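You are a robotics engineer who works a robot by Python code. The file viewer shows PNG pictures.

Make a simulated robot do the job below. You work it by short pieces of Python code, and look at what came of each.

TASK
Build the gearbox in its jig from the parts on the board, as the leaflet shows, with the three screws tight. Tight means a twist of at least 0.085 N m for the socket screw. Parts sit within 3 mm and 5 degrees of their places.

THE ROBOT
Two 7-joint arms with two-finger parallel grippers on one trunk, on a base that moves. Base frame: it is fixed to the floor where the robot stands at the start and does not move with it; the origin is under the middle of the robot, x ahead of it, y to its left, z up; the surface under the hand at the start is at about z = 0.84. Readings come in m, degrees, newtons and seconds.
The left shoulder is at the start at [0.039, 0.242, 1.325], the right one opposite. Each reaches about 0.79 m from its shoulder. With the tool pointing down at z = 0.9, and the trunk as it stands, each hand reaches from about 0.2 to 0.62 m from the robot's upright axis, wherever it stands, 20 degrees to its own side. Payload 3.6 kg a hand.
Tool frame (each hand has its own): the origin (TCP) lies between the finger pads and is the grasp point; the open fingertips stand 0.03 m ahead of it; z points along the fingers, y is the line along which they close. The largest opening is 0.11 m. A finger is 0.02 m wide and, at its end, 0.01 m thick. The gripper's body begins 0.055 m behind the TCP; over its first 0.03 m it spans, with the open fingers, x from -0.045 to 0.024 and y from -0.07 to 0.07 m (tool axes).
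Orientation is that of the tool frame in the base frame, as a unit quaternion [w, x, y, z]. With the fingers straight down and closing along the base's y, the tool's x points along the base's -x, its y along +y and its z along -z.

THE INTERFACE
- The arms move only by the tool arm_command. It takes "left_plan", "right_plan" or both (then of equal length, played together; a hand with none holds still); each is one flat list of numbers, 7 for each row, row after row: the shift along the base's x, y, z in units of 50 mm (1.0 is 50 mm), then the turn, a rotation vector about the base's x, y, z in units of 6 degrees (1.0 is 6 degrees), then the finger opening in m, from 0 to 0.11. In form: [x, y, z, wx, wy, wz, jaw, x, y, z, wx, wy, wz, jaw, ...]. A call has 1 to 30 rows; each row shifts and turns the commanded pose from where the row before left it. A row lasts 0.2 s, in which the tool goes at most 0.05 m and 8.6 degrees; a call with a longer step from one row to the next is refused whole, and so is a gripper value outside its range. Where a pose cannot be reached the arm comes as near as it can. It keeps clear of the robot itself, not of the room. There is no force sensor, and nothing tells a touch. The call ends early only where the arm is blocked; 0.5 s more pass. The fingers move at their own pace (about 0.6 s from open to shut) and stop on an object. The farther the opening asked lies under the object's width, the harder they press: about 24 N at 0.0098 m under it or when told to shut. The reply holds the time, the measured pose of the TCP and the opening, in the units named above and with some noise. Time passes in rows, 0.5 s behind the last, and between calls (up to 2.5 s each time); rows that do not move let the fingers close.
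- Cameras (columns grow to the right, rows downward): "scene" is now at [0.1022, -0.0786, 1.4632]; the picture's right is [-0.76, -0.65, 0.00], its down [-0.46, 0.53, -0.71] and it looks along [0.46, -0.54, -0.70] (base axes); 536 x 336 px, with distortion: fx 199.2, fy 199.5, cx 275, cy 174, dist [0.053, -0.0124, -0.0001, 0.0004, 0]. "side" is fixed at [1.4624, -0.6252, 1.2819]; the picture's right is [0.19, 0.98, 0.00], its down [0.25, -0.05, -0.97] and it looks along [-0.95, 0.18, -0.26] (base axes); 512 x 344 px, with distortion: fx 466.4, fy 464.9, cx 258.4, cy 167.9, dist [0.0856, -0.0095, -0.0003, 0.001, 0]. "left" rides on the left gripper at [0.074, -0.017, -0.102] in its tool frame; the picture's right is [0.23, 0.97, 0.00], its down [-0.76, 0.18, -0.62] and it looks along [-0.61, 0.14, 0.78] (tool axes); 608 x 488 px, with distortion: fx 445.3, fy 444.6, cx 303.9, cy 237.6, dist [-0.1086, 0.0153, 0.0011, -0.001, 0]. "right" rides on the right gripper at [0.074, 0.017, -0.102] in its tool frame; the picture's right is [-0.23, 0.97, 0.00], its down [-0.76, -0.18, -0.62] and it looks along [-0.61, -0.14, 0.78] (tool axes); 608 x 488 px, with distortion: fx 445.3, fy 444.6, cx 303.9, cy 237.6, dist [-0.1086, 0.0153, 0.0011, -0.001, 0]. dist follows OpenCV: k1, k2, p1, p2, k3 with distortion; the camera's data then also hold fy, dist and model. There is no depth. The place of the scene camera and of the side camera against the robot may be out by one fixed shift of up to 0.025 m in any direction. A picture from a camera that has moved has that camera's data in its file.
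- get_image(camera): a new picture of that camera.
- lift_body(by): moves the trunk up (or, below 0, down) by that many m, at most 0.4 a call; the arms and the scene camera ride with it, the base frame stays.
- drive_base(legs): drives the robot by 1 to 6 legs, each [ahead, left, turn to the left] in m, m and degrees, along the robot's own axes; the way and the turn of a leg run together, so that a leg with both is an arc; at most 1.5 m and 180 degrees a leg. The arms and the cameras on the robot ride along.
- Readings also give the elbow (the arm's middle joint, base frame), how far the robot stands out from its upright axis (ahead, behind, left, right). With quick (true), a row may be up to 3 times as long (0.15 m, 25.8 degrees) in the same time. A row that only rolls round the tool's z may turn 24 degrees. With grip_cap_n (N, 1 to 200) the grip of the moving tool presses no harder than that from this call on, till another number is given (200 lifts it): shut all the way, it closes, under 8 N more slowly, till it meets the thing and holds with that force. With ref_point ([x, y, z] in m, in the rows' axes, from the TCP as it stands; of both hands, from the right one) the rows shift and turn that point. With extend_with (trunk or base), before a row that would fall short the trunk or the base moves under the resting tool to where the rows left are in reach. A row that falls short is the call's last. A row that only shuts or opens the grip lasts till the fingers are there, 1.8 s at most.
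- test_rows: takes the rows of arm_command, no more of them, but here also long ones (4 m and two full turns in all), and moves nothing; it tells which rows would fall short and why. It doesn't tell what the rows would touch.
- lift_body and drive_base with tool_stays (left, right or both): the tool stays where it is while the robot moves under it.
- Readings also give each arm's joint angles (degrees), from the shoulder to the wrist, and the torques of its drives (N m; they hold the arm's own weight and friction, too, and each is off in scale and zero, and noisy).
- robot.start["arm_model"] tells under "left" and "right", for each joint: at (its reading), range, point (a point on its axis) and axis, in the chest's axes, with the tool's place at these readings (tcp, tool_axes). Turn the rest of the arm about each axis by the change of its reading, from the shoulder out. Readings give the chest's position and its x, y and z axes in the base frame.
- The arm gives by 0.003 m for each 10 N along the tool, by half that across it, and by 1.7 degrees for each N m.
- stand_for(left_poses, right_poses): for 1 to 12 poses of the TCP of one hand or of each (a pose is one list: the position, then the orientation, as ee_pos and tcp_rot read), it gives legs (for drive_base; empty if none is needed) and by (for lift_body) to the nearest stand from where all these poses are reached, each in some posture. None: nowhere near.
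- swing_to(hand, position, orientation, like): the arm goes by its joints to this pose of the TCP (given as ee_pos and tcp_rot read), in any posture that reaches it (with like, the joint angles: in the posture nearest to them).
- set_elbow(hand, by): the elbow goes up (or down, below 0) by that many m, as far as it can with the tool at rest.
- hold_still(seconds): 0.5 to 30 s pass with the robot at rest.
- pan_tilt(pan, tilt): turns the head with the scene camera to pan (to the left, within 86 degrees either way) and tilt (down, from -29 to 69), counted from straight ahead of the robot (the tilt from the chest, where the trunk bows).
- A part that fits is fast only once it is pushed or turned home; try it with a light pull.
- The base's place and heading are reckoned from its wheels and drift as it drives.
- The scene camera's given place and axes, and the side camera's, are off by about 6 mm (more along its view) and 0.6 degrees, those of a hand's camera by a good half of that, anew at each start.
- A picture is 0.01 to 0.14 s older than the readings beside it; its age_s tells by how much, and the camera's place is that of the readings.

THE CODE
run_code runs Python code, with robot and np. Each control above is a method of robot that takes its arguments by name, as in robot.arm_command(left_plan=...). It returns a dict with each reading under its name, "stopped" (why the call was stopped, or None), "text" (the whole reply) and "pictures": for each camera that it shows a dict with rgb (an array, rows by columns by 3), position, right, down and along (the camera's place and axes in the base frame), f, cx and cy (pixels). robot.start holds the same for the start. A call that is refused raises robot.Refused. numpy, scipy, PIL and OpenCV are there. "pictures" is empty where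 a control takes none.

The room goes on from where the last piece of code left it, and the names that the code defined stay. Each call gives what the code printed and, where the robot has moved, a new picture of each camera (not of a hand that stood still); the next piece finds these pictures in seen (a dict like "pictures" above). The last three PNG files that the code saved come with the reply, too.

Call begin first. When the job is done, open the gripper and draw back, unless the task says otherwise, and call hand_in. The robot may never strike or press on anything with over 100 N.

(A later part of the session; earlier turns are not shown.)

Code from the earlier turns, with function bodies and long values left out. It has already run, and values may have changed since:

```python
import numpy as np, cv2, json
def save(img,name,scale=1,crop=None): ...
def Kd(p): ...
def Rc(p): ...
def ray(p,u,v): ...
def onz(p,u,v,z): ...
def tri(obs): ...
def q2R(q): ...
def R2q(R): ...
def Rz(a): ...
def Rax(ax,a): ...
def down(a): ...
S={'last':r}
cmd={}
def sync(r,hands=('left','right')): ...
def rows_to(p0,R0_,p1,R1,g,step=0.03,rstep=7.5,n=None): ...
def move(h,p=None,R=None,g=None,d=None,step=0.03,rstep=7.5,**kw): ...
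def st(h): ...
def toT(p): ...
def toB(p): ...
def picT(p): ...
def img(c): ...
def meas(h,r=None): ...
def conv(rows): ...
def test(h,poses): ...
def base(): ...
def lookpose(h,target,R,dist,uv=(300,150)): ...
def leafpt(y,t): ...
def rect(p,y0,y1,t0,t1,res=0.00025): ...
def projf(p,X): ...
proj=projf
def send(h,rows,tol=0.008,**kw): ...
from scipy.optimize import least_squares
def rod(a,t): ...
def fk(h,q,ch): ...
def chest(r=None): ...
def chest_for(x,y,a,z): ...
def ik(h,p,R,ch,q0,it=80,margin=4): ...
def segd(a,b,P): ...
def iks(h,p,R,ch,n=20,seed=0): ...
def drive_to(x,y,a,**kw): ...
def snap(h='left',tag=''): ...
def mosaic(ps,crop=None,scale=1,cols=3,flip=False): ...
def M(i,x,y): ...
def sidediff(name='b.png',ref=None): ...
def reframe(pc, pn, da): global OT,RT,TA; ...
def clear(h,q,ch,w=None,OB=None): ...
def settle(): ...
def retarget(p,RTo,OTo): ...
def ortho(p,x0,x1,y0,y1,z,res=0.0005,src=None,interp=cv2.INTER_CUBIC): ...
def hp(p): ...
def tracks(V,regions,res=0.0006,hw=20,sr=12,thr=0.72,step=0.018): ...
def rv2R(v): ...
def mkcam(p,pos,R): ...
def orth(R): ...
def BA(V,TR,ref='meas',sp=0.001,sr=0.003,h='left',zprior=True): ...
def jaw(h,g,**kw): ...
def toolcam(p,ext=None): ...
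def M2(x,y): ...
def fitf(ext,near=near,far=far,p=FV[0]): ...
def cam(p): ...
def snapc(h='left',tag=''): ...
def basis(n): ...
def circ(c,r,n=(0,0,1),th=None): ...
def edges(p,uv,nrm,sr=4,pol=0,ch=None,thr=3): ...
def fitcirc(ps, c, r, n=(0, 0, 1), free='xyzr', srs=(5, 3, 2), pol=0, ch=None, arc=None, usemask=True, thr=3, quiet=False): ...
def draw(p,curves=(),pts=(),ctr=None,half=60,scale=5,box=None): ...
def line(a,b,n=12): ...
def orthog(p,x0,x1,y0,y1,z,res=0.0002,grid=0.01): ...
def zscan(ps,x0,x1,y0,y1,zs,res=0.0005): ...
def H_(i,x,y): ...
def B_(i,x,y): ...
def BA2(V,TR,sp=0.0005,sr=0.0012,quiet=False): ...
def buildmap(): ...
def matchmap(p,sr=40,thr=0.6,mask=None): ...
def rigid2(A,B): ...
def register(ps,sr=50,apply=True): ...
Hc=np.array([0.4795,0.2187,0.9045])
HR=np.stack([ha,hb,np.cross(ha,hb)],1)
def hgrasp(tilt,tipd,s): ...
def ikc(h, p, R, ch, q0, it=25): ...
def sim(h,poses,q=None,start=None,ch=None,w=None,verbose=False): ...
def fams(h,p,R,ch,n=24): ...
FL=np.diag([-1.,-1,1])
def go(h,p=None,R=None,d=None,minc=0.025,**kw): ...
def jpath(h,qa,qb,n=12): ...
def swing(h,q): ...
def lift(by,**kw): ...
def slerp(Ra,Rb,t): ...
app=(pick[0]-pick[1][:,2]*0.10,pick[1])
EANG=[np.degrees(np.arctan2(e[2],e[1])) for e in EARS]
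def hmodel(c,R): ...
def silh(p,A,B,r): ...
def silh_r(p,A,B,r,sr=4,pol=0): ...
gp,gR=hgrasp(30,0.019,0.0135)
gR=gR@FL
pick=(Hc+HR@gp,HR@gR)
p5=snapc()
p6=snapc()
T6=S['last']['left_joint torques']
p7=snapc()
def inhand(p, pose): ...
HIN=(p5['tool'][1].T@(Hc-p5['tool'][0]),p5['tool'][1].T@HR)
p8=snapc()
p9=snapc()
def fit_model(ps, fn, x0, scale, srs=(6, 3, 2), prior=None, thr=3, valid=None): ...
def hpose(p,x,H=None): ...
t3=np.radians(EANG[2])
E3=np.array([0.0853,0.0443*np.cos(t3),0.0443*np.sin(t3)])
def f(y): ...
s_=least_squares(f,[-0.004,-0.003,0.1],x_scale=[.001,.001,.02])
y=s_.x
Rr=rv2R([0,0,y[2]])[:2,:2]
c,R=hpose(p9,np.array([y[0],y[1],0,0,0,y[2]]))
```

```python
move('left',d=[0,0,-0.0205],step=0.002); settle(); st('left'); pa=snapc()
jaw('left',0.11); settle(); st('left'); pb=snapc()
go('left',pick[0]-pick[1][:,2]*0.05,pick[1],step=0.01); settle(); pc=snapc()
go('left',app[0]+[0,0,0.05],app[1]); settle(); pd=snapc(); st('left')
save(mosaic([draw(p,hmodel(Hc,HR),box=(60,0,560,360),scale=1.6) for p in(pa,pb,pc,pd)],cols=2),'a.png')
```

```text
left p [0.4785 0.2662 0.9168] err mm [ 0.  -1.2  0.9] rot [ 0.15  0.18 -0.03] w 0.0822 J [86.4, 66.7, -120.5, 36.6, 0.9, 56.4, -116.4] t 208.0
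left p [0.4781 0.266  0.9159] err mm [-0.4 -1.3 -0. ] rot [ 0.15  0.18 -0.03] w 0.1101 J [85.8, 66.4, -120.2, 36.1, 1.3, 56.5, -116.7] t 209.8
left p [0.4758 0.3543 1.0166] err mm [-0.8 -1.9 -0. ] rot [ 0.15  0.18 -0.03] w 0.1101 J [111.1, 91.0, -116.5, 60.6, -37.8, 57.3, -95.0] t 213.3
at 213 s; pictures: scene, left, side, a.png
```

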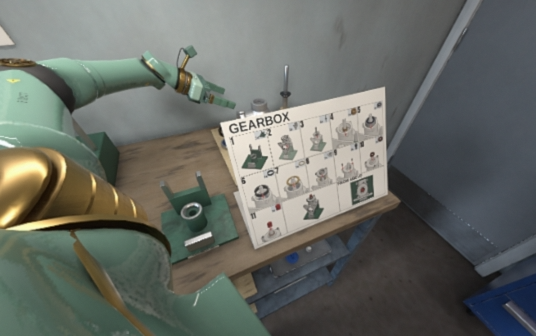

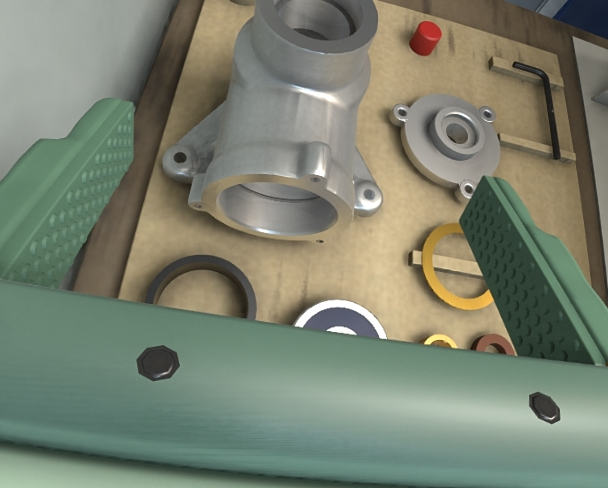

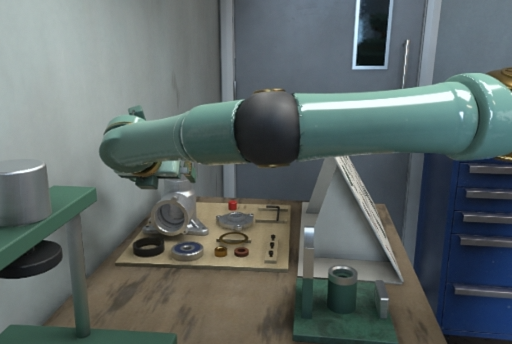

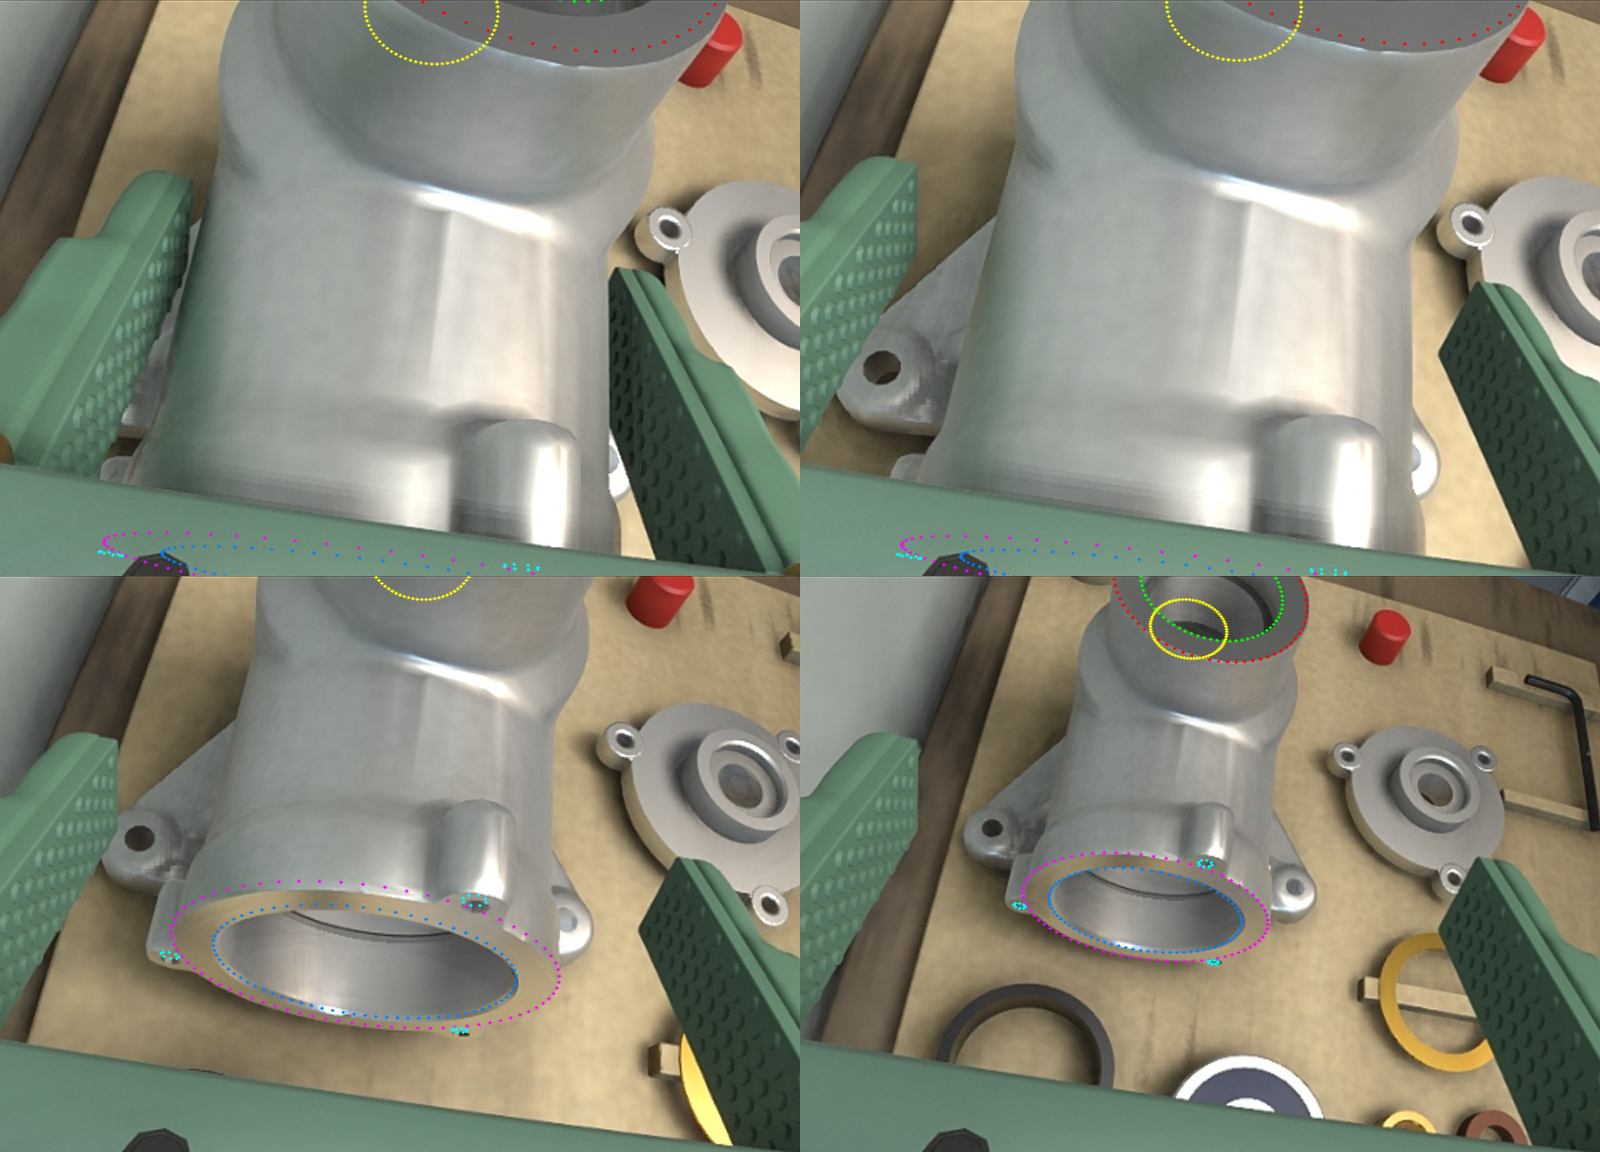

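```python
def hfn(p,x):
    c=Hc+[x[0],x[1],0]; R=Rz(np.degrees(x[2]))@HR; m=hmodel(c,R); return [(m[0],0),(m[1],0),(m[2],0),(circ(c+R[:,0]*0.0853,0.041,R[:,0]),0)]
x=fit_model([pc,pd],hfn,[0,0.001,0],[.001,.001,.01],srs=(4,2,2)); print(x[:2]*1000,np.degrees(x[2]))
Hc=Hc+[x[0],x[1],0]; HR=Rz(np.degrees(x[2]))@HR
def hgrasp2(tilt,a_t,b_t):
    _,R=hgrasp(tilt,0,0); return np.array([a_t,b_t,0]),R@FL
gp,gR=hgrasp2(2.5,0.0315,0.0085)
pick=(Hc+HR@gp,HR@gR); print(pick)
app=(pick[0]-pick[1][:,2]*0.09+[0,0,0.03],pick[1])
b,a=base()
for z in(1.186,1.14,1.10,1.07):
    ch=chest_for(b[0],b[1],a,z); q,ok=ikc('left',*cmd['left'],ch,S['last']['left_joint angles'],60)
    print(z,sim('left',[app,(pick[0]+[0,0,0.01],pick[1]),pick],q=q,ch=ch,verbose=True))
```

```text
fit med 0.95 inl 135/304
[-0.5774  0.8569] -0.13742283023281343
(array([0.4783, 0.2511, 0.913 ]), array([[ 0.0008, -0.9998,  0.0186],
       [-0.0436, -0.0186, -0.9989],
       [ 0.999 ,  0.    , -0.0436]]))
   [  65.   74. -109.   37.   29.   83. -152.] [0.24 0.6  1.11] True 0.06
   [  63.   57. -101.   19.   24.   78. -144.] [0.22 0.53 1.07] False 0.045
   [  62.   57.  -99.   19.   23.   78. -145.] [0.22 0.53 1.06] False 0.041
1.186 (False, 0.032, array([  62.,   57.,  -99.,   19.,   23.,   78., -145.]), 9)
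   [  90.   84. -125.   52.   26.   76. -150.] [0.25 0.63 1.11] True 0.06
   [  77.   68. -110.   37.   28.   72. -145.] [0.25 0.55 1.07] True 0.047
   [  73.   67. -107.   33.   27.   74. -145.] [0.24 0.55 1.06] True 0.039
1.14 (True, 0.039, array([  73.,   67., -107.,   33.,   27.,   74., -145.]), 22)
   [ 118.   94. -133.   61.   12.   67. -138.] [0.24 0.66 1.08] True 0.06
   [  94.   78. -118.   51.   26.   65. -143.] [0.26 0.58 1.07] True 0.039
   [  89.   77. -115.   50.   27.   66. -144.] [0.26 0.57 1.06] True 0.033
1.1 (True, 0.033, array([  89.,   77., -115.,   50.,   27.,   66., -144.]), 14)
   [ 129.  101. -129.   66.   -5.   62. -125.] [0.23 0.68 1.03] True 0.04
   [ 109.   84. -124.   59.   21.   60. -138.] [0.26 0.59 1.05] True 0.021
   [ 103.   83. -120.   58.   22.   61. -140.] [0.26 0.59 1.05] True 0.018
1.07 (True, 0.018, array([ 103.,   83., -120.,   58.,   22.,   61., -140.]), 16)
at 213 s; pictures: none, as the robot has not moved
```

```python
go('left',[0.47,0.38,1.07],slerp(cmd['left'][1],pick[1],0.5))
lift(-0.065); st('left'); print(toT(S['last']['left_elbow']))
go('left',*app); settle(); st('left'); print(toT(S['last']['left_elbow'])); pe=snapc()
print(sim('left',[(pick[0]+[0,0,0.01],pick[1]),pick],verbose=True),test('left',[pick]))
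register([pe],sr=12,apply=False)
save(draw(pe,hmodel(Hc,HR),box=(0,0,608,360),scale=2),'a.png'); save(img('side')['rgb'],'b.png',4,(80,100,340,290))
```

```text
chest [-0.2934  0.5096  1.1209] None []
left p [0.4689 0.3795 1.0074] err mm [0. 0. 0.] rot [0. 0. 0.] w 0.1101 J [74.5, 101.2, -82.6, 68.4, -11.5, 59.3, -113.7] t 215.5
[0.226  0.7014 1.1356]
left p [0.4777 0.3406 0.9452] err mm [ 1.  -0.4 -1.7] rot [-0.1  -0.31 -0.44] w 0.1101 J [73.1, 87.1, -98.4, 55.1, 18.9, 71.5, -144.6] t 217.1
[0.2454 0.6419 1.0942]
   [  72.   73.  -93.   42.   17.   66. -139.] [0.25 0.57 1.06] True 0.032
   [  70.   71.  -91.   40.   17.   67. -140.] [0.25 0.57 1.05] True 0.026
(True, 0.026, array([  70.,   71.,  -91.,   40.,   17.,   67., -140.]), 29) every row is in reach
reg 5 / 6 shift [0.1 0.8] yaw -0.51 rms 1.09
at 217 s; pictures: scene, right, left, side, a.png, b.png
```

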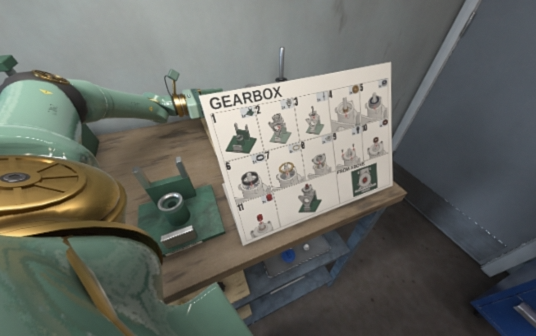

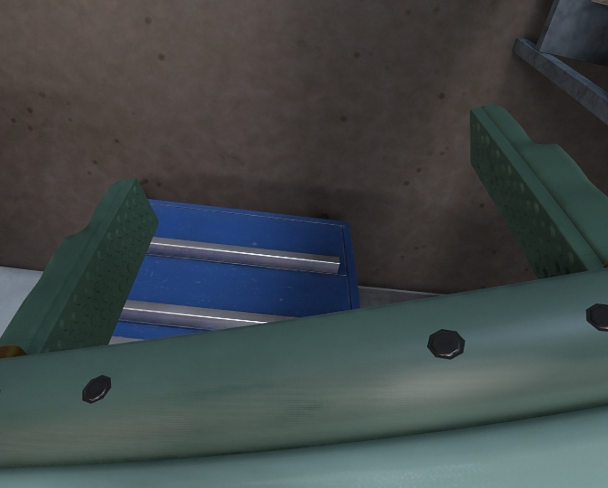

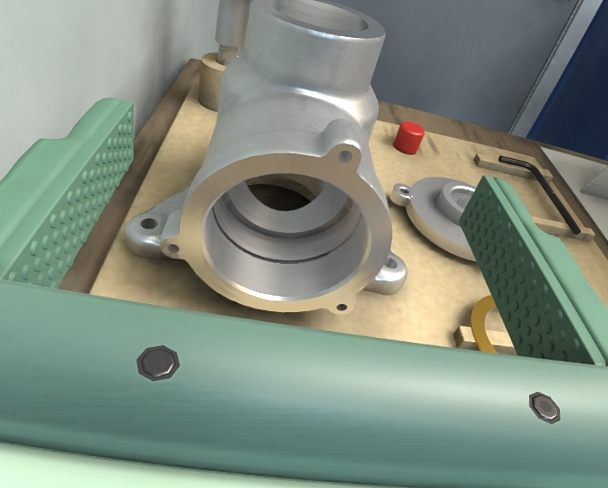

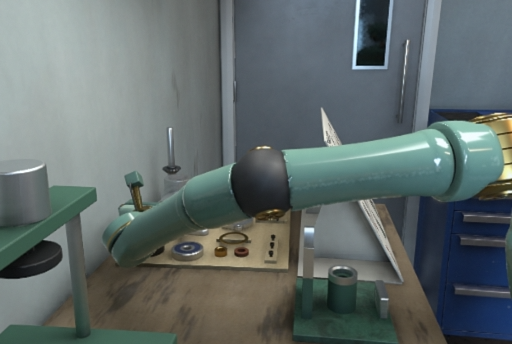

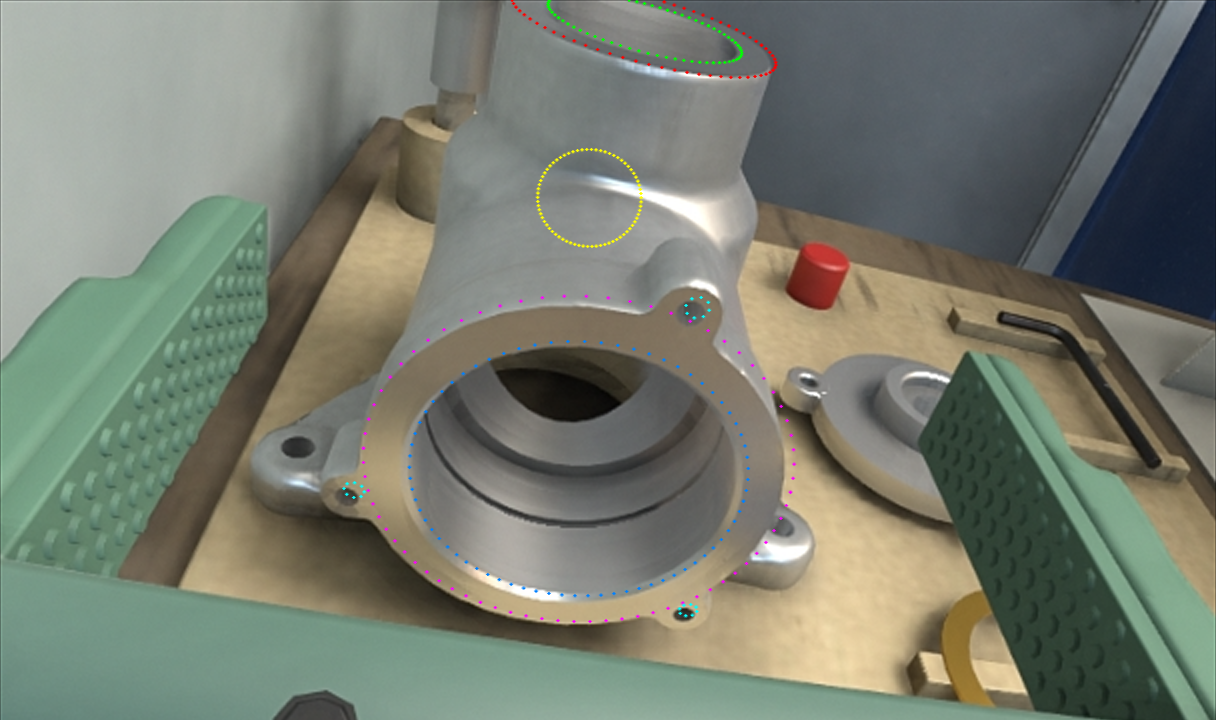

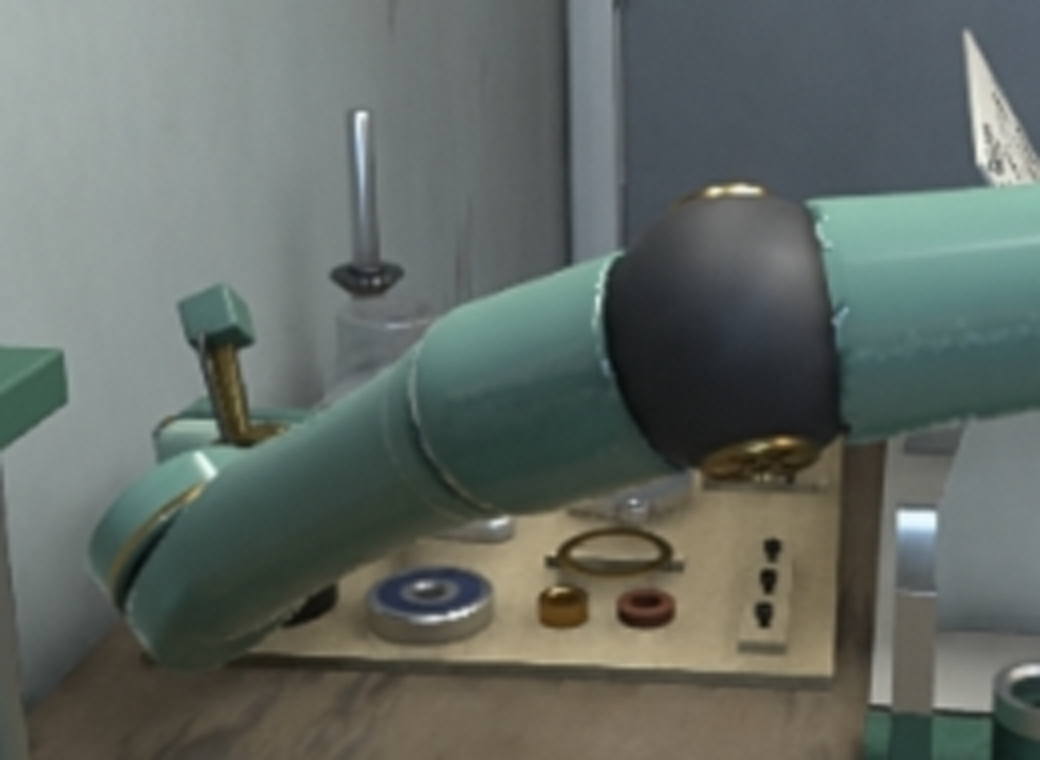

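```python
go('left',pick[0]+[0,0.04,0.012],pick[1],step=0.015,minc=0.015); settle(); pf=snapc(); st('left')
go('left',pick[0]+[0,0.006,0.006],pick[1],step=0.008,minc=0.015); settle(); pg=snapc(); st('left')
go('left',pick[0]+[0,0.003,0.0],pick[1],step=0.003,minc=0.015); settle(); ph=snapc(); st('left')
save(mosaic([draw(p,hmodel(Hc,HR),box=(0,0,608,360),scale=1.3) for p in(pf,pg,ph)],cols=2),'a.png'); save(img('side')['rgb'],'b.png',4,(80,130,300,290))
```

```text
left p [0.4796 0.2896 0.9213] err mm [ 1.3 -1.4 -3.7] rot [-0.03 -0.23 -0.19] w 0.1101 J [72.0, 77.7, -97.0, 46.7, 20.3, 69.6, -143.8] t 218.8
left p [0.4792 0.2564 0.9175] err mm [ 0.9 -0.7 -1.5] rot [-0.11 -0.24 -0.02] w 0.1101 J [72.8, 72.2, -96.0, 41.5, 19.4, 68.0, -141.7] t 220.6
left p [0.4793 0.2545 0.9101] err mm [ 0.9  0.5 -2.9] rot [-0.19 -0.25  0.13] w 0.1101 J [71.8, 70.7, -95.8, 39.4, 19.5, 69.1, -142.2] t 222.1
at 222 s; pictures: scene, left, side, a.png, b.png
```

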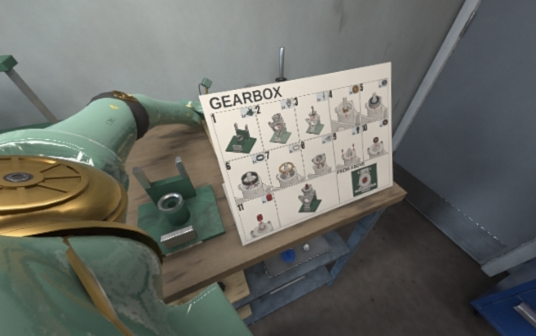

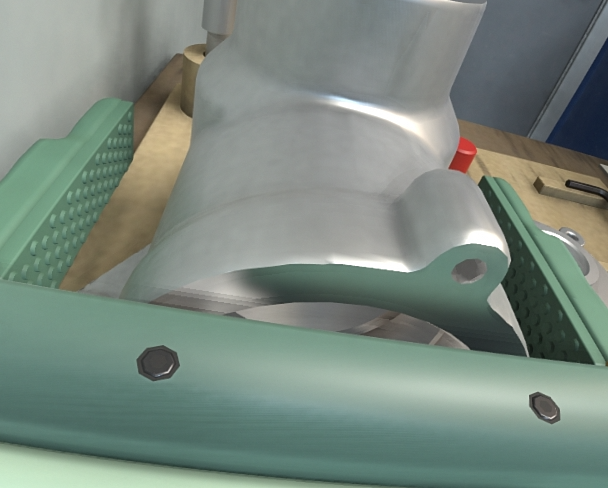

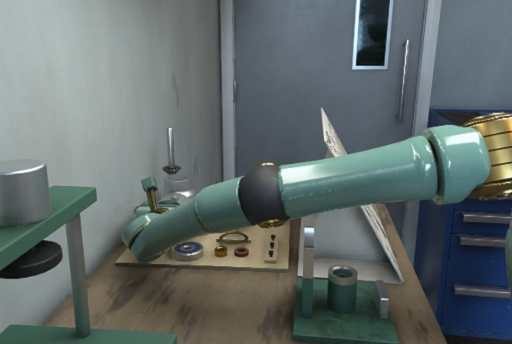

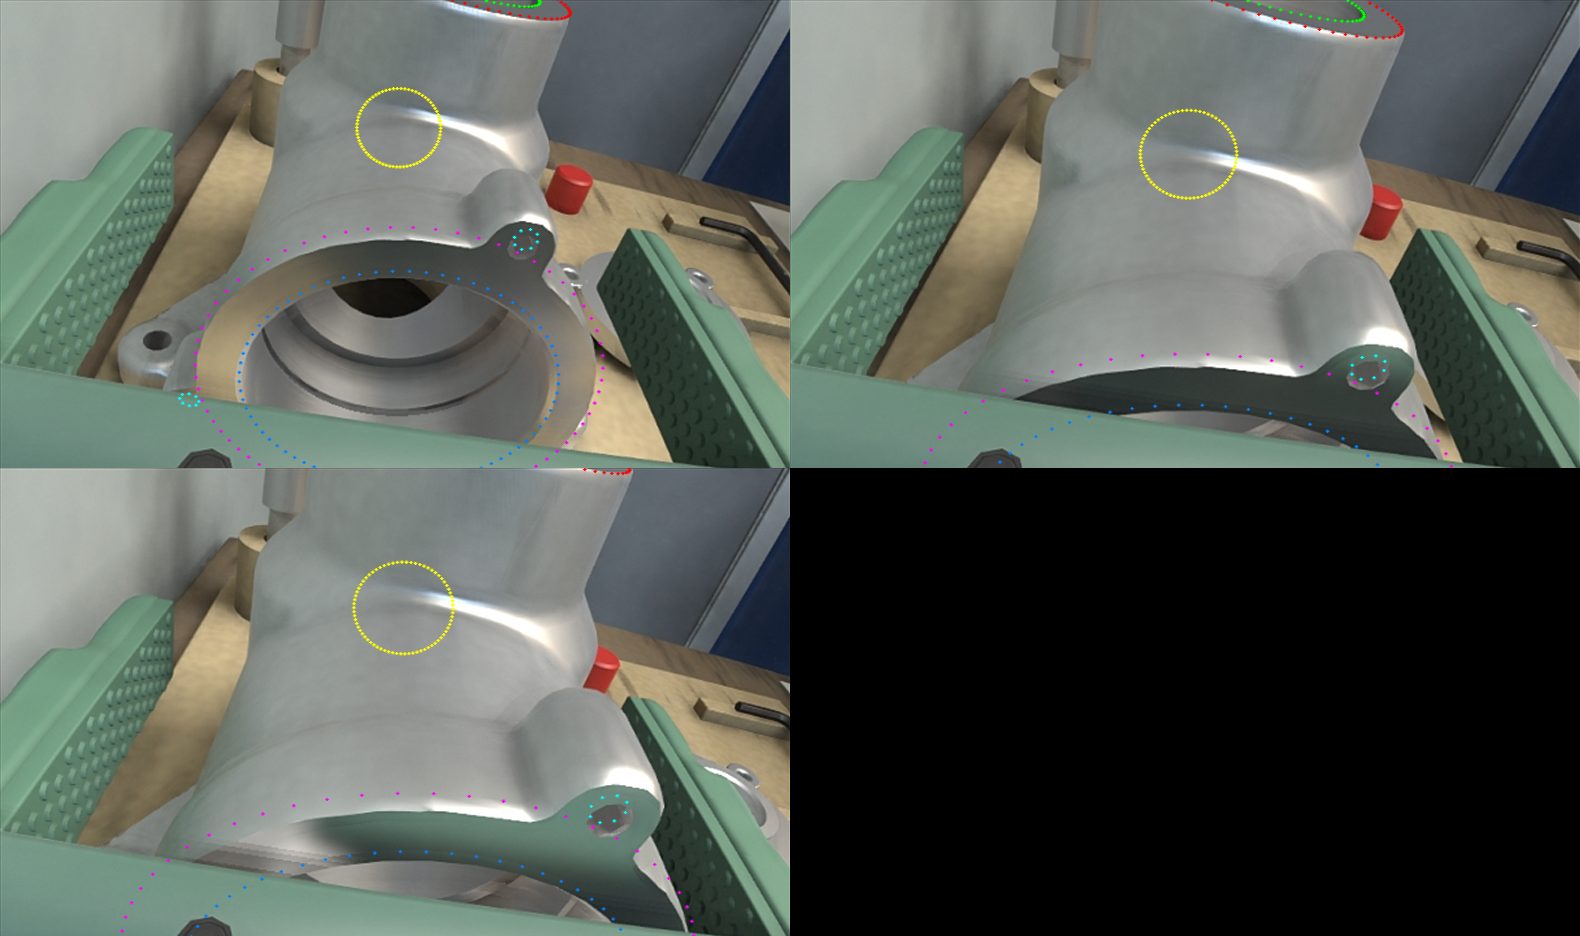

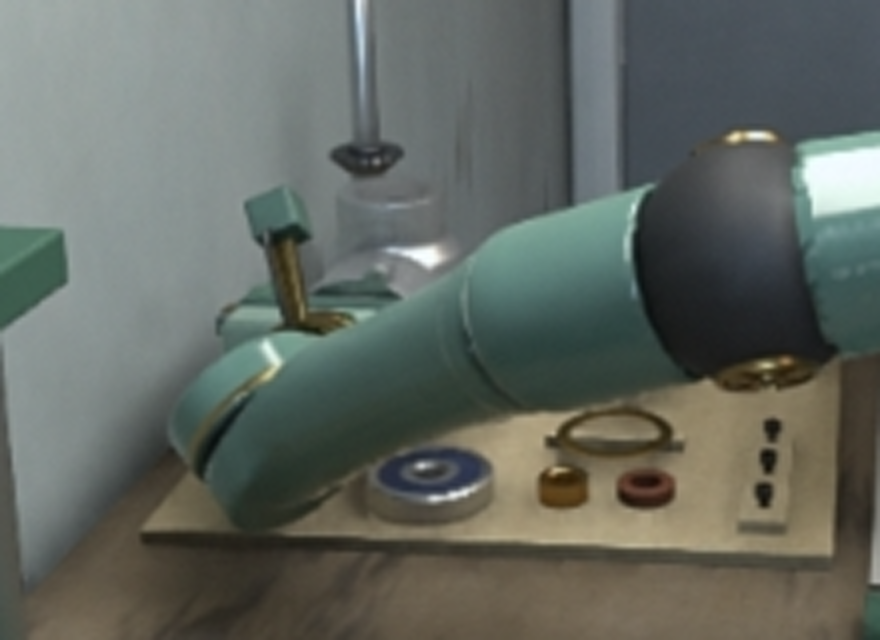

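```python
def track(a,b,u,v,hw=25,sr=25):
    A=cv2.cvtColor(a['rgb'],cv2.COLOR_RGB2GRAY).astype(np.float32); B=cv2.cvtColor(b['rgb'],cv2.COLOR_RGB2GRAY).astype(np.float32)
    B=cv2.copyMakeBorder(B,60,60,60,60,cv2.BORDER_REPLICATE)
    c=cv2.matchTemplate(B[v+60-hw-sr:v+61+hw+sr,u+60-hw-sr:u+61+hw+sr],A[v-hw:v+hw+1,u-hw:u+hw+1],cv2.TM_CCOEFF_NORMED); i,j=np.unravel_index(c.argmax(),c.shape)
    i=np.clip(i,1,2*sr-1); j=np.clip(j,1,2*sr-1)
    di=0.5*(c[i-1,j]-c[i+1,j])/(c[i-1,j]-2*c[i,j]+c[i+1,j]); dj=0.5*(c[i,j-1]-c[i,j+1])/(c[i,j-1]-2*c[i,j]+c[i,j+1])
    return np.round([j-sr+dj,i-sr+di,c[i,j]],2)
move('left',d=[-0.0003,0,0.0015]); settle(); q0_=snapc(); st('left'); print(track(ph,q0_,468,268))
for i in range(4):
    move('left',d=[0,-0.0015,0]); settle(); q1_=snapc(); print(meas('left')[0],'ear',track(ph,q1_,468,268),'key stand',track(ph,q1_,560,185,hw=15))
```

```text
left p [0.4796 0.2543 0.9133] err mm [ 1.6  0.3 -1.2] rot [-0.19 -0.25 -0.03] w 0.1101 J [72.0, 71.2, -95.7, 40.2, 19.6, 68.5, -142.1] t 223.1
[-10.03   6.93   0.97]
[0.4787 0.2526 0.9131] ear [-10.52  16.09   0.96] key stand [-1.81  2.97  0.99]
[0.4772 0.2506 0.9109] ear [-6.06 31.09  0.89] key stand [-0.9   4.21  0.98]
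[0.4785 0.2509 0.9116] ear [-1.03 18.62  0.69] key stand [-0.16  4.45  0.96]
[0.4795 0.2502 0.9125] ear [ 4.86 19.    0.58] key stand [0.16 6.03 0.99]
at 227 s; pictures: scene, left, side
```

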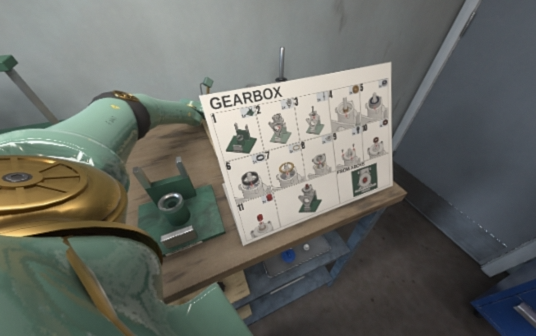

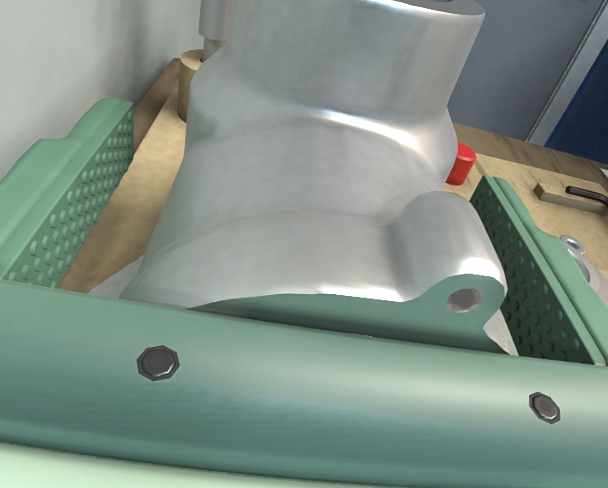

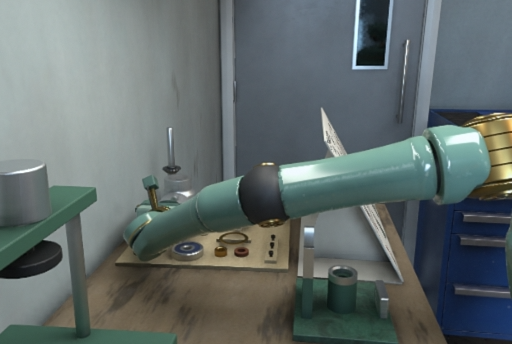

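```python
qa_=snapc()
jaw('left',0.09); jaw('left',0.0); settle(); st('left'); qb_=snapc(); print(track(qa_,qb_,464,296,hw=20))
L=[qb_]
for dz in(0.008,0.008,0.012):
    move('left',d=[0,0,dz],step=0.003); settle(); L.append(snapc()); st('left'); print(track(qb_,L[-1],464,296,hw=20),track(qb_,L[-1],460,20,hw=18),S['last']['left_joint torques'])
save(mosaic(L,(0,0,608,360),1.3,2),'a.png')
```

```text
left p [0.4795 0.2501 0.9125] err mm [ 1.4  2.  -2. ] rot [-0.2  -0.17  0.06] w 0.0828 J [72.2, 70.4, -95.5, 39.3, 19.3, 68.4, -141.7] t 228.9
[-1.15 -0.27  0.98]
left p [0.4788 0.2472 0.9179] err mm [ 0.8 -0.8 -4.6] rot [-0.7  -0.06 -0.26] w 0.0828 J [73.0, 71.1, -95.2, 40.6, 18.8, 67.7, -141.1] t 230.5
[ -0.4  -16.04   0.94] [-6.27  2.15  0.96] [14.86, 9.56, 8.15, -2.51, 1.88, 1.86, 0.01]
left p [0.48   0.2469 0.9269] err mm [ 2.  -1.2 -3.6] rot [-0.77 -0.16  0.15] w 0.0826 J [74.0, 72.2, -94.8, 42.3, 18.6, 66.4, -140.5] t 231.8
[ -7.58 -38.47   0.39] [-14.09  10.92   0.93] [13.53, 8.81, 7.2, -2.1, 1.56, 1.61, 0.06]
left p [0.4796 0.2482 0.9385] err mm [ 1.6  0.2 -4. ] rot [-0.68 -0.23  0.05] w 0.0825 J [75.5, 74.1, -94.5, 45.1, 17.6, 64.4, -139.0] t 233.6
[ 50.88 -27.03   0.36] [-26.91  23.14   0.89] [13.36, 8.97, 8.01, -1.34, 1.56, 1.6, 0.09]
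at 234 s; pictures: scene, left, side, a.png
```

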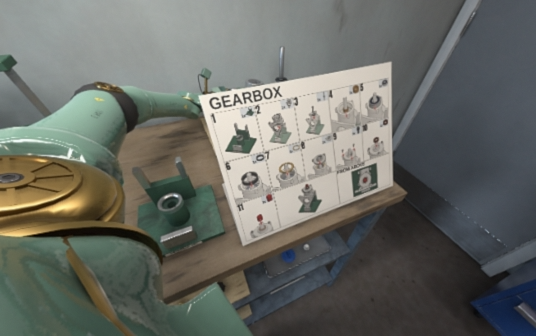

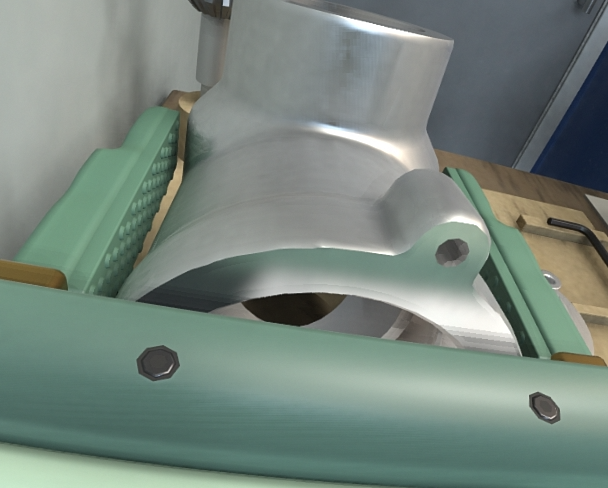

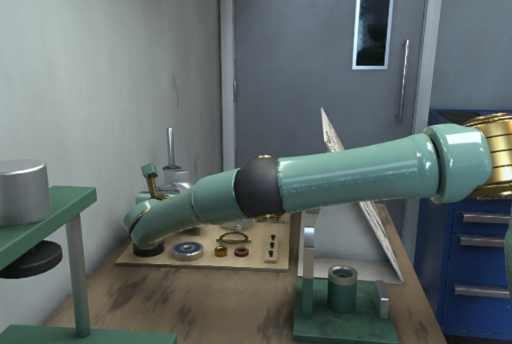

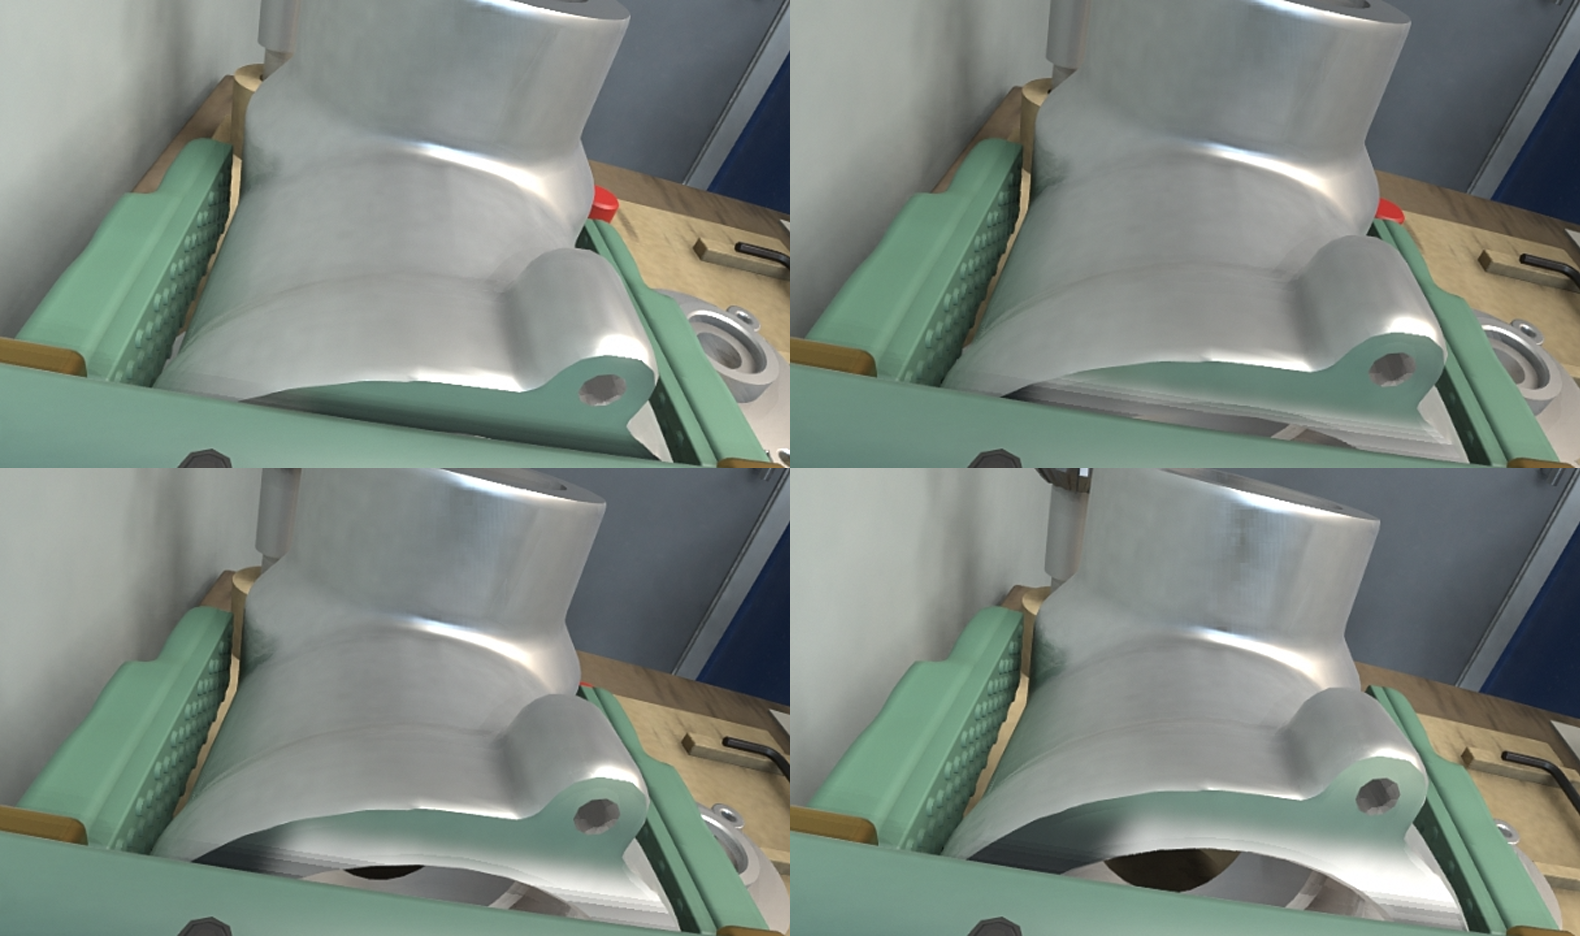

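```python
def hcurves(c,R):
    a,b,cc=R.T
    def arc(ctr,r,u,v,t0,t1,n): t=np.radians(np.linspace(t0,t1,n)); return ctr+r*(np.cos(t)[:,None]*u+np.sin(t)[:,None]*v)
    O=c+a*0.0853; N=c+b*0.0645
    return [(arc(c+R@E3,0.00205,b,cc,0,340,18),0),(arc(O,0.0398,b,cc,-3,45,24),0),(arc(O,0.0327,b,cc,-40,40,24),0),(arc(N,0.0306,a,cc,-85,60,40),0)]+[(L_,0) for L_ in silh(CURP[0],c+b*0.045,c+b*0.062,0.0306)]
CURP=[None]
HIN=(qb_['tool'][1].T@(Hc+[0,-0.001,0]-qb_['tool'][0]),qb_['tool'][1].T@HR)
def hfit(p,H,x0,srs=(8,4,2,2)):
    CURP[0]=p
    x=fit_model([p],lambda p,x:hcurves(*hpose(p,x,H)),x0,[.001]*3+[.02]*3,srs=srs,prior=[.004,.004,.001,.01,.01,.1])
    return x
outs=[];xs=[]
ears=[(464,299),(463,283),(460,267),(452,253)]
for p,e,th0 in zip(L,ears,(0,2.5,6,10.5)):
    def f(y):
        c,R=hpose(p,np.array([y[0],y[1],y[2],0,0,np.radians(th0)]),HIN); return np.r_[proj(p,c+R@E3)[0]-e,y[0]*100,y[2]*1000]
    y=least_squares(f,[0,0,0],x_scale=.001).x
    x=hfit(p,HIN,np.r_[y,0,0,np.radians(th0)]); xs.append(x); c,R=hpose(p,x,HIN)
    print(np.round(x[:3]*1000,1),np.round(np.degrees(x[3:]),2),'tip z',(c+R@[-0.097,-0.055,0])[2])
    outs.append(draw(p,[a for a,_ in hcurves(c,R)],box=(100,0,560,360),scale=1.7))
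for a,b in zip(xs[:-1],xs[1:]):
    Ra,Rb=rv2R([0,0,a[5]])[:2,:2],rv2R([0,0,b[5]])[:2,:2]; print('pivot',np.linalg.solve(Ra-Rb,b[:2]-a[:2])*1000)
save(mosaic(outs,cols=2),'a.png')
```

```text
fit med 0.29 inl 51/62
[ 1.5 -1.3  0.8] [-0.61 -0.52  0.68] tip z 0.8470883062892034
fit med 0.34 inl 53/75
[ 2.4 -3.6  0.8] [-0.25 -0.64  3.4 ] tip z 0.8469632268855348
fit med 0.37 inl 69/85
[ 5.3 -8.5  0.8] [ 0.47 -0.64  8.13] tip z 0.8436218704494542
fit med 0.35 inl 79/92
[  7.9 -13.6   2. ] [-0.02 -0.22 12.68] tip z 0.8425910664323805
pivot [49.7346 17.6863]
pivot [62.1311 28.6685]
pivot [69.5492 20.2534]
at 234 s; pictures: a.png
```

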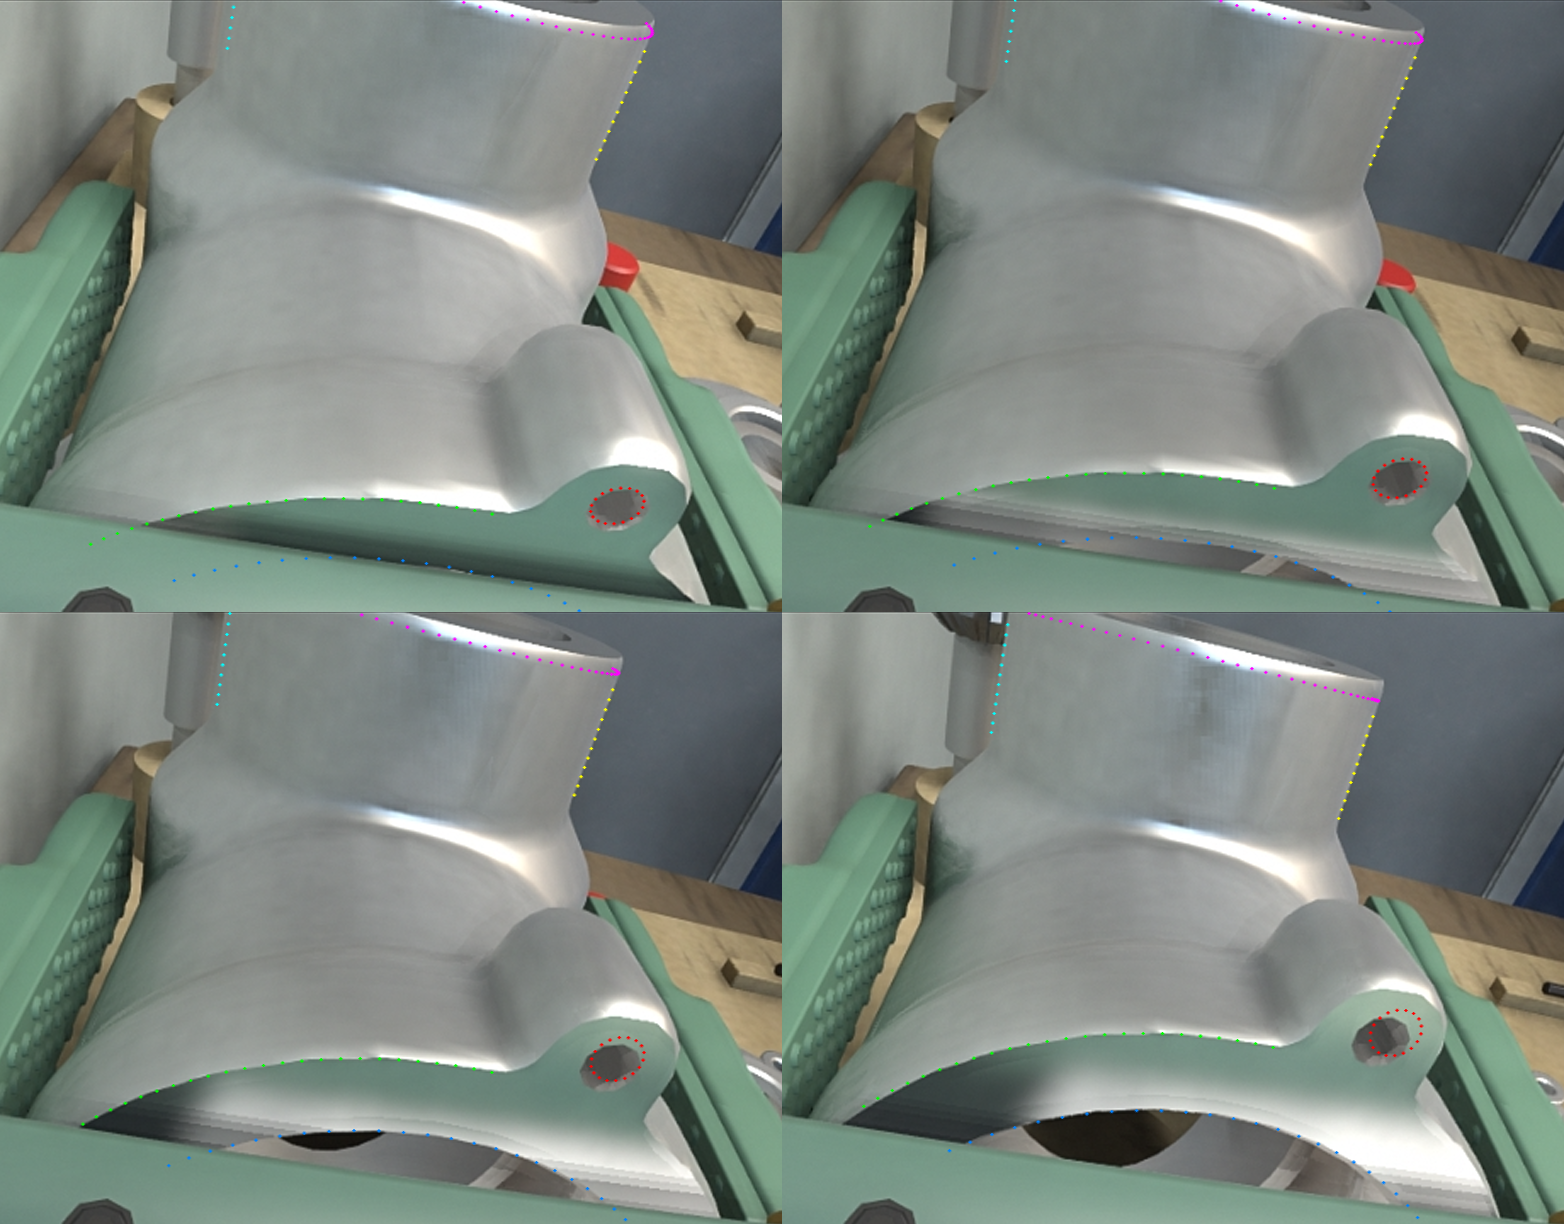

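```python
def torq(h='left',n=5):
    T=[]
    for i in range(n): S['last']=robot.hold_still(seconds=0.5); T.append(S['last'][h+'_joint torques'])
    return np.mean(T,0),np.std(T,0)
def wrench(dT,h='left',q=None):
    p,R,pts,axs=fk(h,S['last'][h+'_joint angles'] if q is None else q,chest()); J=np.vstack([np.cross(axs,p-pts).T,axs.T])
    A=J[[2,3,4]].T; w=1/np.array([.5,.5,.3,.3,.08,.08,.05]); x=np.linalg.lstsq(A*w[:,None],dT*w,rcond=None)[0]
    print('Fz,Mx,My',x,'res',np.round(A@x-dT,2)); return x
Tup,sd_=torq(); print(Tup,sd_); q_up=S['last']['left_joint angles']
move('left',d=[0,0,-0.012],step=0.003); Tdn,sd_=torq(); st('left'); print(Tdn); q_dn=S['last']['left_joint angles']
move('left',d=[0,0,-0.016],step=0.002); settle(); st('left')
jaw('left',0.11); move('left',d=[0,0.008,0],step=0.004)
move('left',d=[0,0,0.028],step=0.003); T0up,_=torq(); st('left')
move('left',d=[0,0,-0.012],step=0.003); T0dn,_=torq(); st('left')
print(T0up,T0dn); wrench(Tup-T0up,q=q_up); wrench(Tdn-T0dn,q=q_dn)
```

```text
[13.49   8.128  8.014 -1.748  1.454  1.586  0.128] [0.2355 0.2802 0.1715 0.2035 0.0162 0.0582 0.0538]
left p [0.4783 0.2479 0.9256] err mm [ 0.3 -0.1 -4.9] rot [-0.93 -0.18  0.15] w 0.0825 J [73.5, 72.3, -94.2, 42.3, 18.2, 66.3, -140.4] t 239.8
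[13.716  7.892  7.254 -1.446  1.282  1.434  0.116]
left p [0.4798 0.2486 0.9143] err mm [ 1.8  0.6 -0.2] rot [-0.34 -0.35  0.05] w 0.0822 J [71.7, 70.0, -94.0, 38.6, 18.1, 68.4, -141.2] t 242.0
left p [0.4795 0.2558 0.9395] err mm [ 1.4 -0.2 -3. ] rot [-0.05 -0.07 -0.02] w 0.11 J [77.6, 75.0, -98.1, 45.6, 18.3, 65.0, -139.1] t 248.4
left p [0.479  0.2565 0.9277] err mm [ 1.   0.5 -2.8] rot [ 0.03 -0.06 -0.01] w 0.11 J [75.4, 73.7, -97.7, 43.8, 19.5, 66.4, -140.7] t 252.0
[ 9.48   6.3    5.11  -1.238  0.656  0.71   0.068] [ 9.95   7.114  4.97  -1.366  0.618  0.72   0.058]
Fz,Mx,My [9.4174 0.5985 0.073 ] res [-0.02 -0.09 -0.02 -0.13  0.07 -0.07  0.  ]
Fz,Mx,My [7.1377 0.3642 0.0639] res [-0.66  0.61 -0.1  -0.43  0.07 -0.03 -0.  ]
at 252 s; pictures: scene, left, side
```

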